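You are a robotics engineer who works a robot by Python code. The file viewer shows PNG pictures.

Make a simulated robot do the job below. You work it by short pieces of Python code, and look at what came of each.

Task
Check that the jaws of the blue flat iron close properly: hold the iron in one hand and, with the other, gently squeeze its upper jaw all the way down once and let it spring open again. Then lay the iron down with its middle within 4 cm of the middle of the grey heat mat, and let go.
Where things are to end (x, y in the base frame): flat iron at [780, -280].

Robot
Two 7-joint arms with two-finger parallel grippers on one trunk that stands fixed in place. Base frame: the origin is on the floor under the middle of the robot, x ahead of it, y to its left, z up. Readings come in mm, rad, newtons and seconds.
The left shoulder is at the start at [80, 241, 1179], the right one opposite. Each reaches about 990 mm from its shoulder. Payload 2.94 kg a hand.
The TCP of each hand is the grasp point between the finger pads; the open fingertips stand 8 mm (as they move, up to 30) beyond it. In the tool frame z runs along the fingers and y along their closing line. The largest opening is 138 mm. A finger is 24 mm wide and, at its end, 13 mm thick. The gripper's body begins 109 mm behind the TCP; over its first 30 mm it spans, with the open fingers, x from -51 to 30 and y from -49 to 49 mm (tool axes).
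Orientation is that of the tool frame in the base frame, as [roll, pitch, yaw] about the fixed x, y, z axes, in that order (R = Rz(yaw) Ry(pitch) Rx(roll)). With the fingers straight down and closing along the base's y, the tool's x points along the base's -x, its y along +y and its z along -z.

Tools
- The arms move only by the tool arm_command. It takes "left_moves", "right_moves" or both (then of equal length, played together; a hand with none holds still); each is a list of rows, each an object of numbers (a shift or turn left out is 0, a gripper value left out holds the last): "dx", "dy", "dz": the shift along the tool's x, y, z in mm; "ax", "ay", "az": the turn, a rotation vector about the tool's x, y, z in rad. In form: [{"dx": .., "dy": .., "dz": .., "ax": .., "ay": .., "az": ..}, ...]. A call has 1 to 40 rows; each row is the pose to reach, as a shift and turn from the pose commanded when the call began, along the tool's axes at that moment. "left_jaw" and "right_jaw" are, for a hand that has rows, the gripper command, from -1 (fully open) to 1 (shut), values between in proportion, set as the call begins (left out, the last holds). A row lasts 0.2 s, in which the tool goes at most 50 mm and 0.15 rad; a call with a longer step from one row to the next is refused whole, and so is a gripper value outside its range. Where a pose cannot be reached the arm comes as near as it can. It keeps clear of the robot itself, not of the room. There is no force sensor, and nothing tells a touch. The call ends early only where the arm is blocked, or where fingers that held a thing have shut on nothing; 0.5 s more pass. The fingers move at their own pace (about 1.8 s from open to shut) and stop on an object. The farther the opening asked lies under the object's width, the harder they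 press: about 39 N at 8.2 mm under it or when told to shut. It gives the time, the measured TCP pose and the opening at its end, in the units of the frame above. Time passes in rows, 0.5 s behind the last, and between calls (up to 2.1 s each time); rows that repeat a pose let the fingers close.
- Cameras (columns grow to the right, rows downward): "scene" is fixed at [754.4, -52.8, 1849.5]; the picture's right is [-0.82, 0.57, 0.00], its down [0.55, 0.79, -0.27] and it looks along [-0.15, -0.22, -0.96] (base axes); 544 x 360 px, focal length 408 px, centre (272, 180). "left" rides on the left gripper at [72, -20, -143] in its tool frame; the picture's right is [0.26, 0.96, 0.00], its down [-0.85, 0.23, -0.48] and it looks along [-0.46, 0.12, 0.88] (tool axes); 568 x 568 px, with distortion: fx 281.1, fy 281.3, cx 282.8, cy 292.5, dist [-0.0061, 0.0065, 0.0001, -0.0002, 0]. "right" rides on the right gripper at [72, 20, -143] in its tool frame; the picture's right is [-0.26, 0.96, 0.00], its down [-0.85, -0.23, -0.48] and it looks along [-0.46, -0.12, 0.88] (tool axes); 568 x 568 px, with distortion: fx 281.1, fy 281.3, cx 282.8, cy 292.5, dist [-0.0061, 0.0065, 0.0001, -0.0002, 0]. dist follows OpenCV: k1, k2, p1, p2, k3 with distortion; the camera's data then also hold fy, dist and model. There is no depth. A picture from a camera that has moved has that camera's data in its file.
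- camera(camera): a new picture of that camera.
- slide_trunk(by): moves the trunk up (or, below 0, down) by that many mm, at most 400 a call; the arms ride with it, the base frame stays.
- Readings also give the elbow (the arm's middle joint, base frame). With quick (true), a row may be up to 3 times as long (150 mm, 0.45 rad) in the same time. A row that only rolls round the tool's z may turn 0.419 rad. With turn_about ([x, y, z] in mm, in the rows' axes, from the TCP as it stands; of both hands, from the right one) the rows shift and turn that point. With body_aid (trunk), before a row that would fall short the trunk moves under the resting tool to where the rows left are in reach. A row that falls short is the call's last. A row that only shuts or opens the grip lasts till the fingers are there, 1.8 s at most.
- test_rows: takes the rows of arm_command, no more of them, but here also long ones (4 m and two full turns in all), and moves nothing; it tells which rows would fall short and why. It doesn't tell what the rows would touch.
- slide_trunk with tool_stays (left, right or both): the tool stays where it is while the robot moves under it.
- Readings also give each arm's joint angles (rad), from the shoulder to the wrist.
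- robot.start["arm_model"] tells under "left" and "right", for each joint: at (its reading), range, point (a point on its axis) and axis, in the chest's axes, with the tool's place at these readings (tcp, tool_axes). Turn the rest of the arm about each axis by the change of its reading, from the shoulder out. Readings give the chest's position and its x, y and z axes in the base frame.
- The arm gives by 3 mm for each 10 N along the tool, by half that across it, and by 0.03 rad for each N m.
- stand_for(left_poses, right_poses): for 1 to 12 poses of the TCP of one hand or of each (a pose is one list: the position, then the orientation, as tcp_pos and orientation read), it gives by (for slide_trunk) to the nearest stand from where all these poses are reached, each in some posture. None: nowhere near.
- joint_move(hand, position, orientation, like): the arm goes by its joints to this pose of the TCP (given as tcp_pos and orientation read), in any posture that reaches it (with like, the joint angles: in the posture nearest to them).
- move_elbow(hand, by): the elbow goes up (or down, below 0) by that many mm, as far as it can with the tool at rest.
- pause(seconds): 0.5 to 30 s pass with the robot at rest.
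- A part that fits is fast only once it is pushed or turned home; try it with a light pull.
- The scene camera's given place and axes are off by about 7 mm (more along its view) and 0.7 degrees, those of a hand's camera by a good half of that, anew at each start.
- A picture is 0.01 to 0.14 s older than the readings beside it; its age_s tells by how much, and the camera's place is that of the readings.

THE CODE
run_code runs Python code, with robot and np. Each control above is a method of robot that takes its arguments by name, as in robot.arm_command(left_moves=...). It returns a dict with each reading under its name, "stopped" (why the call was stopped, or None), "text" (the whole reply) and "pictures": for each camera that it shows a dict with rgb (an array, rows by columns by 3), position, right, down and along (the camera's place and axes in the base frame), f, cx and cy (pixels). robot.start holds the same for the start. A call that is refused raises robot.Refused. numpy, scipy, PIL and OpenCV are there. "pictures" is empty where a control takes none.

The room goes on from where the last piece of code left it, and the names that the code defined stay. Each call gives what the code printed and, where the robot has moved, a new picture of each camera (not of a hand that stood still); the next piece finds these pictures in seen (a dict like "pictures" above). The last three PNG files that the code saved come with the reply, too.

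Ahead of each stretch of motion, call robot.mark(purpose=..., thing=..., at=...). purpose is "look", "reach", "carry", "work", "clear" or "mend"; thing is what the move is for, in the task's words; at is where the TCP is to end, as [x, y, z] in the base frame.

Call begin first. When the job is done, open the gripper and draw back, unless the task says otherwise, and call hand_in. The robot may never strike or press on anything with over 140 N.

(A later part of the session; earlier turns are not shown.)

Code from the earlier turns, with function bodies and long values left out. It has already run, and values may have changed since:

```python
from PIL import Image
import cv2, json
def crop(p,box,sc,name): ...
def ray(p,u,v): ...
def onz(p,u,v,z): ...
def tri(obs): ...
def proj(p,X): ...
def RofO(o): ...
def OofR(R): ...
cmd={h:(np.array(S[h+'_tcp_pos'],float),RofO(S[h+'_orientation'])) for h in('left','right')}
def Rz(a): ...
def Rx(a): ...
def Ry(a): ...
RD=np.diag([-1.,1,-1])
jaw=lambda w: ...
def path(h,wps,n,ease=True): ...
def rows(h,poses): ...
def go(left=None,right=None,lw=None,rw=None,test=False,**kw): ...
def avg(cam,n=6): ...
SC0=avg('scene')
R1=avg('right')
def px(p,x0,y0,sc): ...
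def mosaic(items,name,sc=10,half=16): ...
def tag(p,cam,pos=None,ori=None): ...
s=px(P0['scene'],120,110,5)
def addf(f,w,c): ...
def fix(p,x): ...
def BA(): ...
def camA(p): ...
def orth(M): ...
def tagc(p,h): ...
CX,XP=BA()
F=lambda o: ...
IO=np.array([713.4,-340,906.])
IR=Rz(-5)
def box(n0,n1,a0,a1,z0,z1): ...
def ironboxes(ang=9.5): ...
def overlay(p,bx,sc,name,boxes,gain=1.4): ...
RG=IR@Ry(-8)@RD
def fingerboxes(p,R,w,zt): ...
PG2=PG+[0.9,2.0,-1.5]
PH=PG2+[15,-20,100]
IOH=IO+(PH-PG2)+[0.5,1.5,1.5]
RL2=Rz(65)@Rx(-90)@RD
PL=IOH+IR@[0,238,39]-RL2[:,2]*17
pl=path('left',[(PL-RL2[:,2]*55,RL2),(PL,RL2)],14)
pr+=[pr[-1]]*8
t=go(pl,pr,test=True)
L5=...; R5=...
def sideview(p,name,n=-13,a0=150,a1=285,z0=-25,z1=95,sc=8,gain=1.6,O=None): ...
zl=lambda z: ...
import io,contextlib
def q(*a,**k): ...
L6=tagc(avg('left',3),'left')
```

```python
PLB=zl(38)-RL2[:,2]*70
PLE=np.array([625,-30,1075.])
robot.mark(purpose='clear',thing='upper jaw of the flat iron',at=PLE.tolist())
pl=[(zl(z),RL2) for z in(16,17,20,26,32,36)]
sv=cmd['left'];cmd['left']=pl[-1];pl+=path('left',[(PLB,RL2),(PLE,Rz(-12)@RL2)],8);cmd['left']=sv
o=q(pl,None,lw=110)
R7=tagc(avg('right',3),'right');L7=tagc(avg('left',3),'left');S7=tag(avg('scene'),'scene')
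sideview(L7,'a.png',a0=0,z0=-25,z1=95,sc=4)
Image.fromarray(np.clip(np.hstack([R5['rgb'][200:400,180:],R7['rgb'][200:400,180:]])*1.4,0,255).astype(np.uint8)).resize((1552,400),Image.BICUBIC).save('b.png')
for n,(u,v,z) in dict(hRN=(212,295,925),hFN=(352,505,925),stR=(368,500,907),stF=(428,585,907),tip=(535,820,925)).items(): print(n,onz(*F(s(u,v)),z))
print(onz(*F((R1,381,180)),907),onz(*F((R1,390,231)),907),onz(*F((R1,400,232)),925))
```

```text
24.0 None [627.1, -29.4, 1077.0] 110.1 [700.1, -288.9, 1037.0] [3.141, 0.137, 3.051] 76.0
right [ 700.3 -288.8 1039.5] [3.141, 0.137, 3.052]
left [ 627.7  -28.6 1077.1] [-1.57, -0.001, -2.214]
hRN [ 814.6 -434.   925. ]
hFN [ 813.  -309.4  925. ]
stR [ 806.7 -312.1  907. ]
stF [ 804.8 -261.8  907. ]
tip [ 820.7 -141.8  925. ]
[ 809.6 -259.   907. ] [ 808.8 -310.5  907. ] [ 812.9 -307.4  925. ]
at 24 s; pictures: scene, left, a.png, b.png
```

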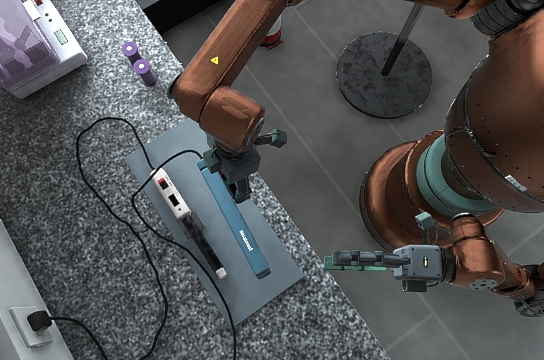

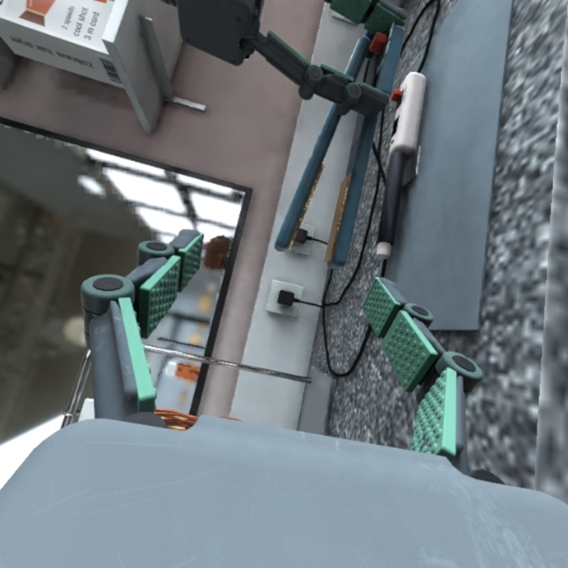

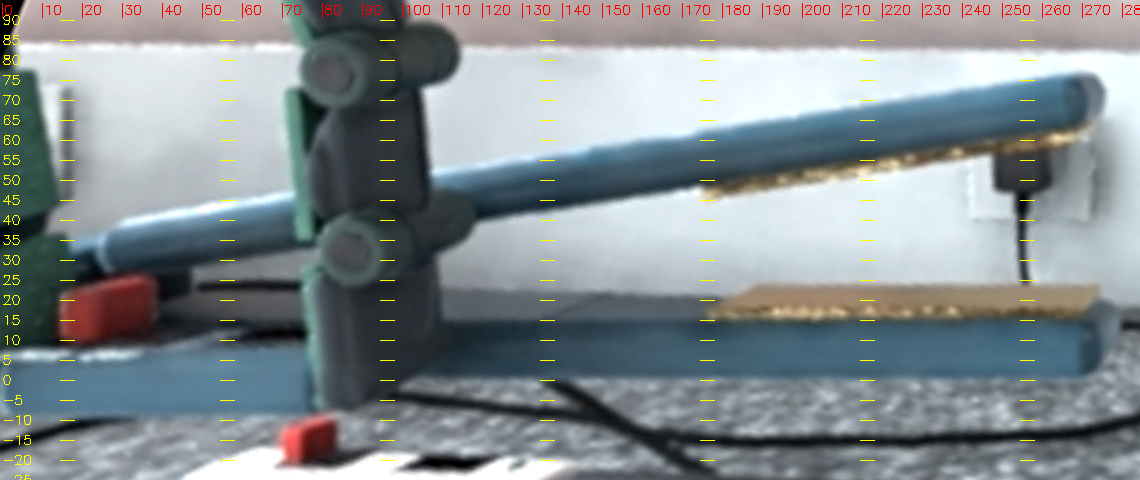

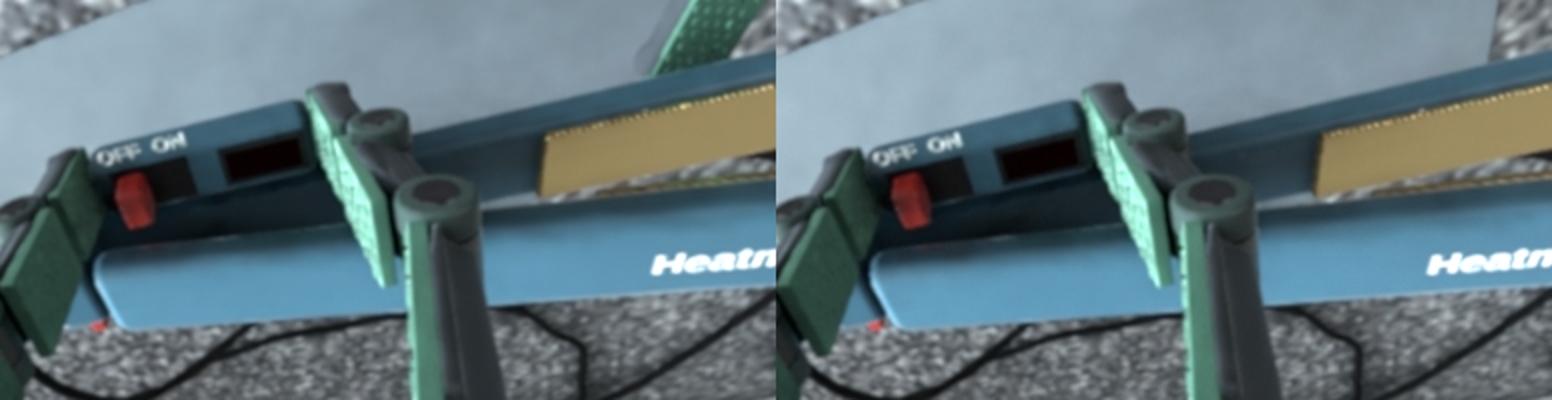

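```python
off=IR.T@(PG2-IO-[0.5,1.5,0])-[0,135,0]
RP=Rz(5)@RG;PP=np.array([771,-280,906.])+off+[0,0,-0.3]
print(PP)
pr=path('right',[(PP+[-14,12,62],RP),(PP+[0,0,14],RP)],8)
pr+=[(PP+[0,0,z],RP) for z in(8,3.5,1,0)]
t=go(None,pr,test=True)
if 'every row' in t['text']:
    robot.mark(purpose='carry',thing='blue flat iron',at=PP.tolist())
    o=q(None,pr)
    R8=tagc(avg('right',3),'right');L8=tagc(avg('left',3),'left')
    W8=[b+[771,-415,906] for b in ironboxes(8.3)]
    overlay(L8,(380,0,520,260),4,'a.png',W8[:2])
```

```text
[ 737.6 -348.   935.6]
every row is in reach
26.8 None [627.4, -29.2, 1076.8] 110.1 [735.6, -346.7, 936.9] [-3.141, 0.139, 3.135] 76.0
right [ 735.3 -347.8  937.3] [3.141, 0.141, 3.136]
left [ 627.9  -28.4 1076.8] [-1.57, -0.0, -2.213]
at 27 s; pictures: scene, right, a.png
```

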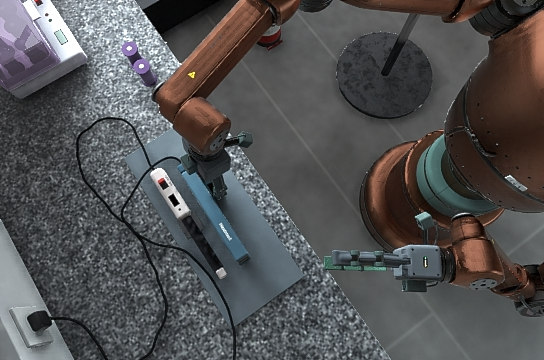

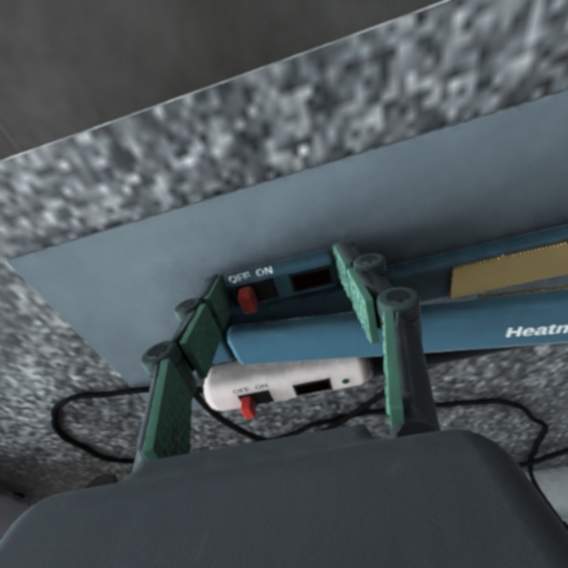

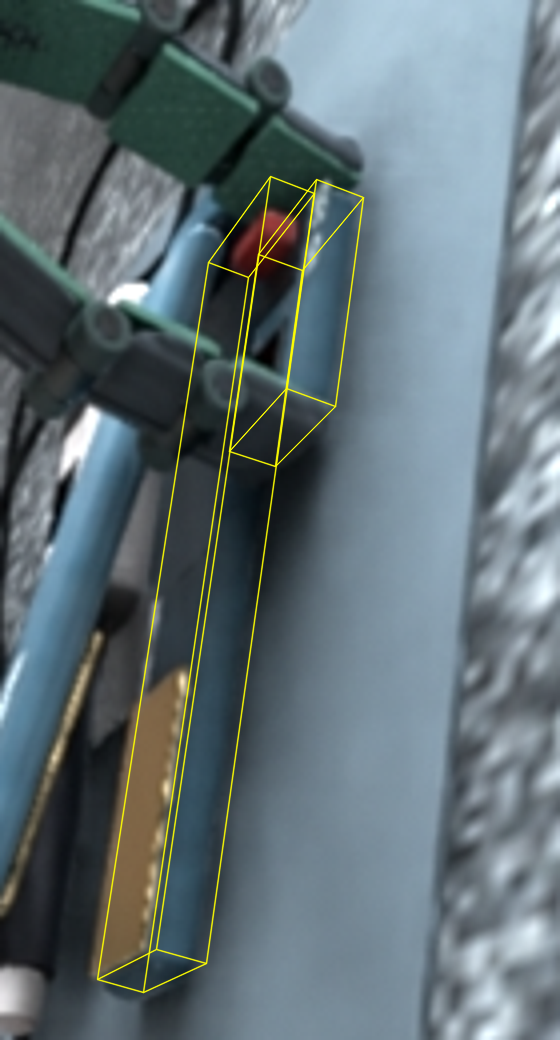

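```python
PE=np.array([620,-345,1100.])
robot.mark(purpose='clear',thing='blue flat iron',at=PE.tolist())
o=q(None,[(PP,RP)],rw=98)
o=q(None,path('right',[(PP-RP[:,2]*55,RP),(PE,RP)],9))
S9=tag(avg('scene'),'scene');R9=tagc(avg('right',3),'right');L9=tagc(avg('left',3),'left')
overlay(S9,(120,110,320,340),5,'a.png',W8,1.0);overlay(R9,(170,240,520,440),4,'b.png',W8)
d=np.abs(S9['rgb']-SC0['rgb']).mean(2);Image.fromarray(np.clip(d*4,0,255).astype(np.uint8)).resize((1088,720)).save('c.png')
```

```text
27.5 None [627.2, -29.1, 1076.8] 110.1 [736.1, -347.7, 937.1] [-3.141, 0.139, 3.135] 98.2
29.9 None [627.2, -29.1, 1076.8] 110.1 [618.7, -346.0, 1104.1] [-3.141, 0.14, 3.135] 98.2
right [ 617.7 -347.5 1104.4] [-3.142, 0.141, 3.136]
left [ 627.8  -28.3 1076.9] [-1.57, -0.0, -2.213]
at 30 s; pictures: scene, right, a.png, b.png, c.png
```

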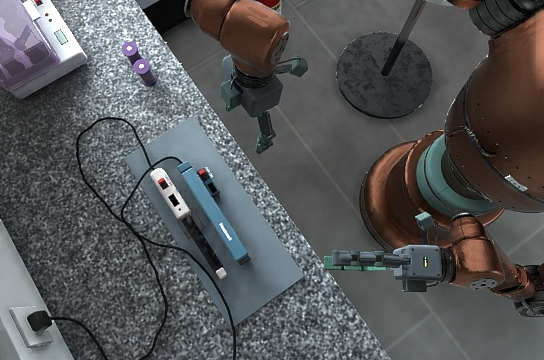

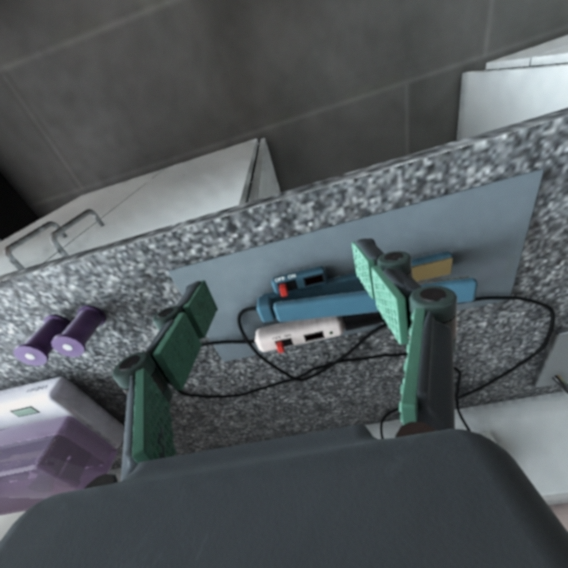

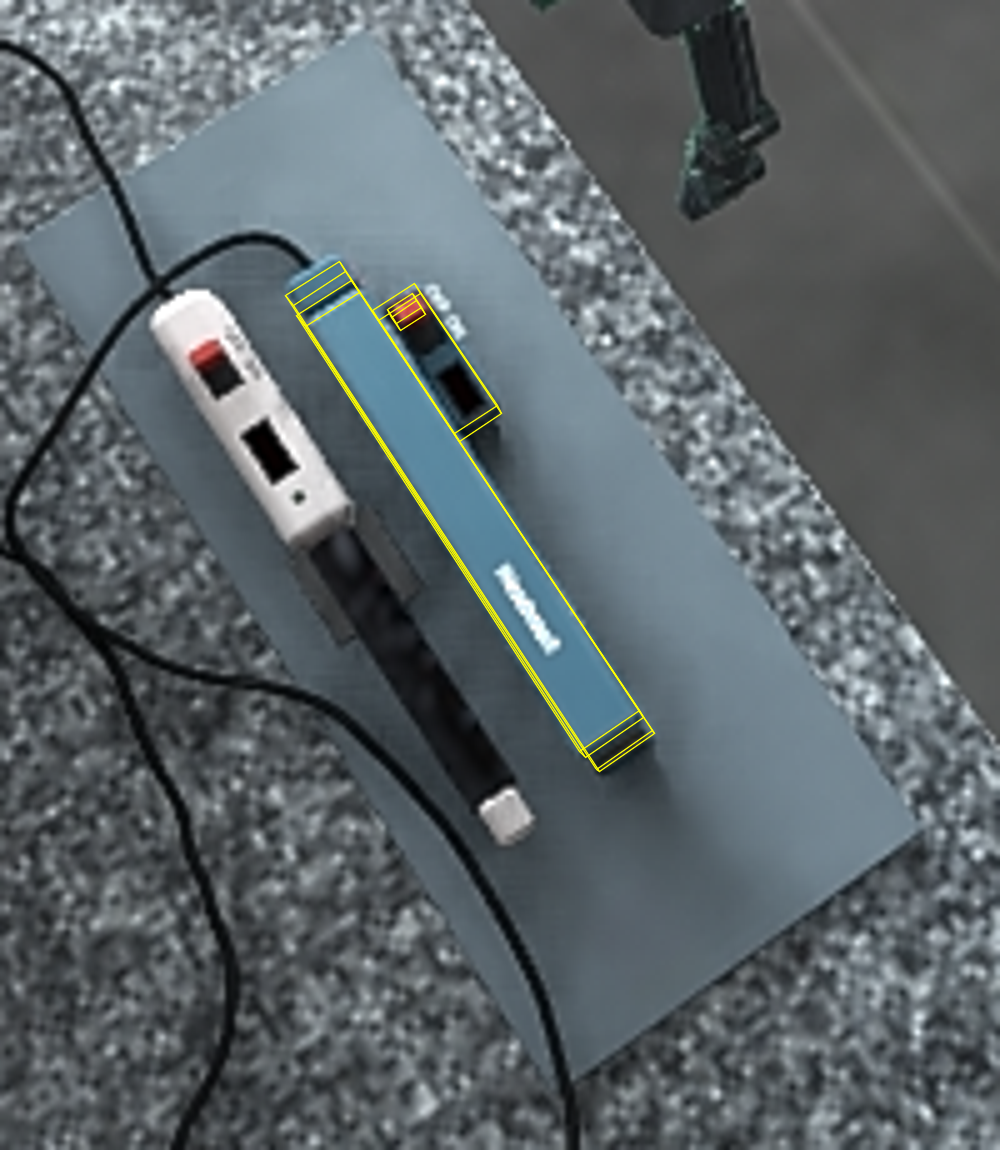

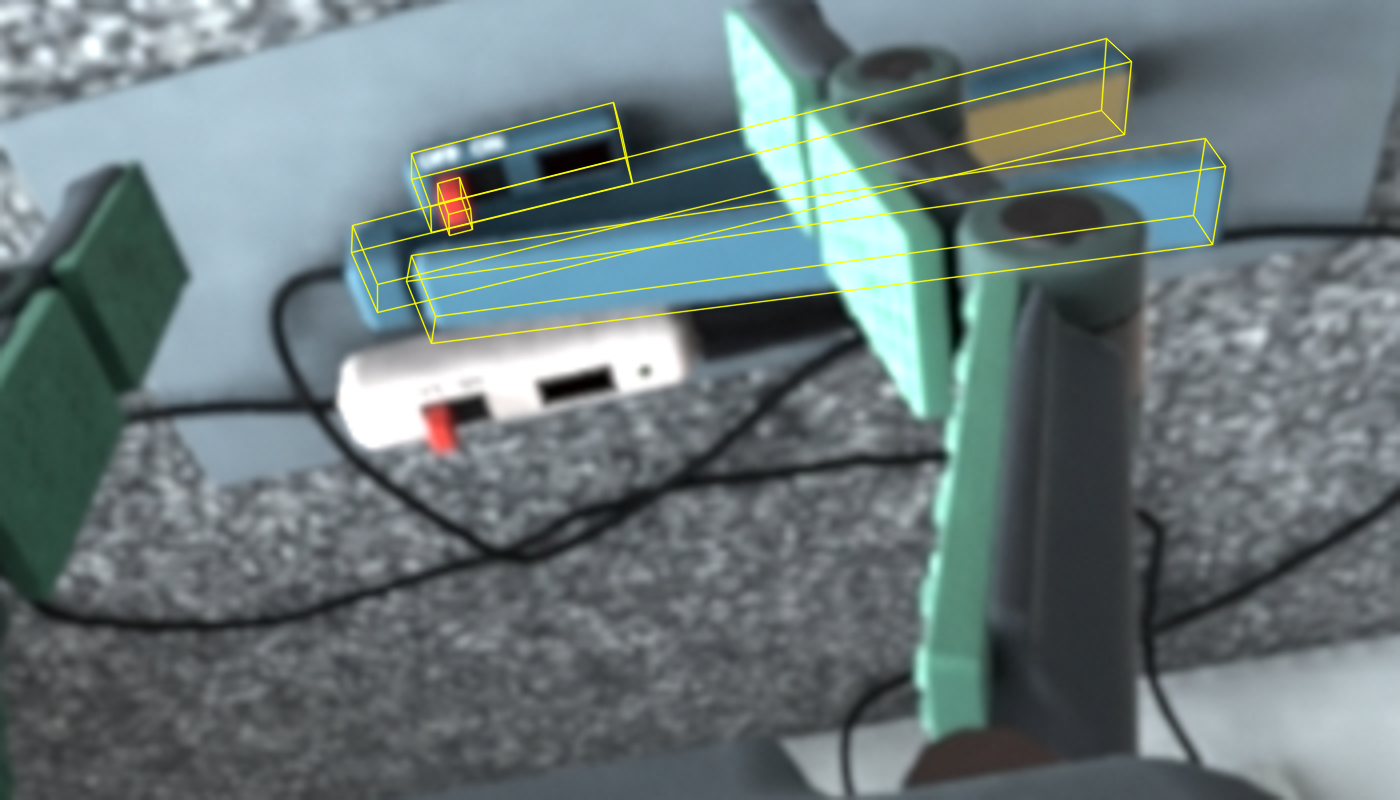

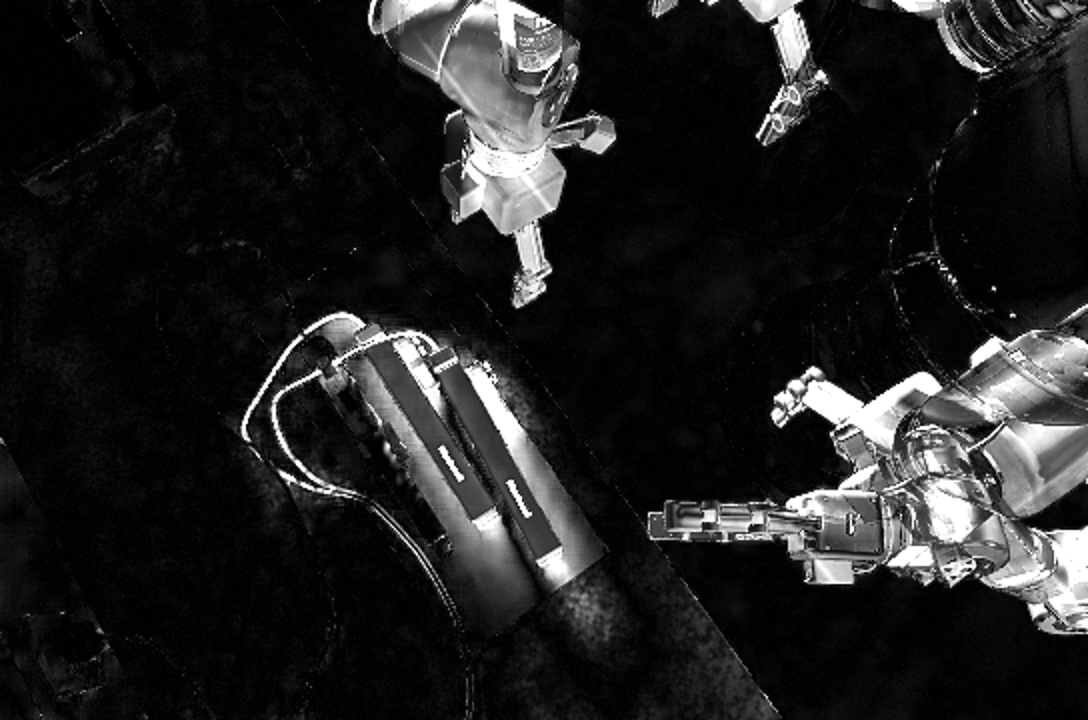

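Request:
hand_in()

```text
Handed in.
```

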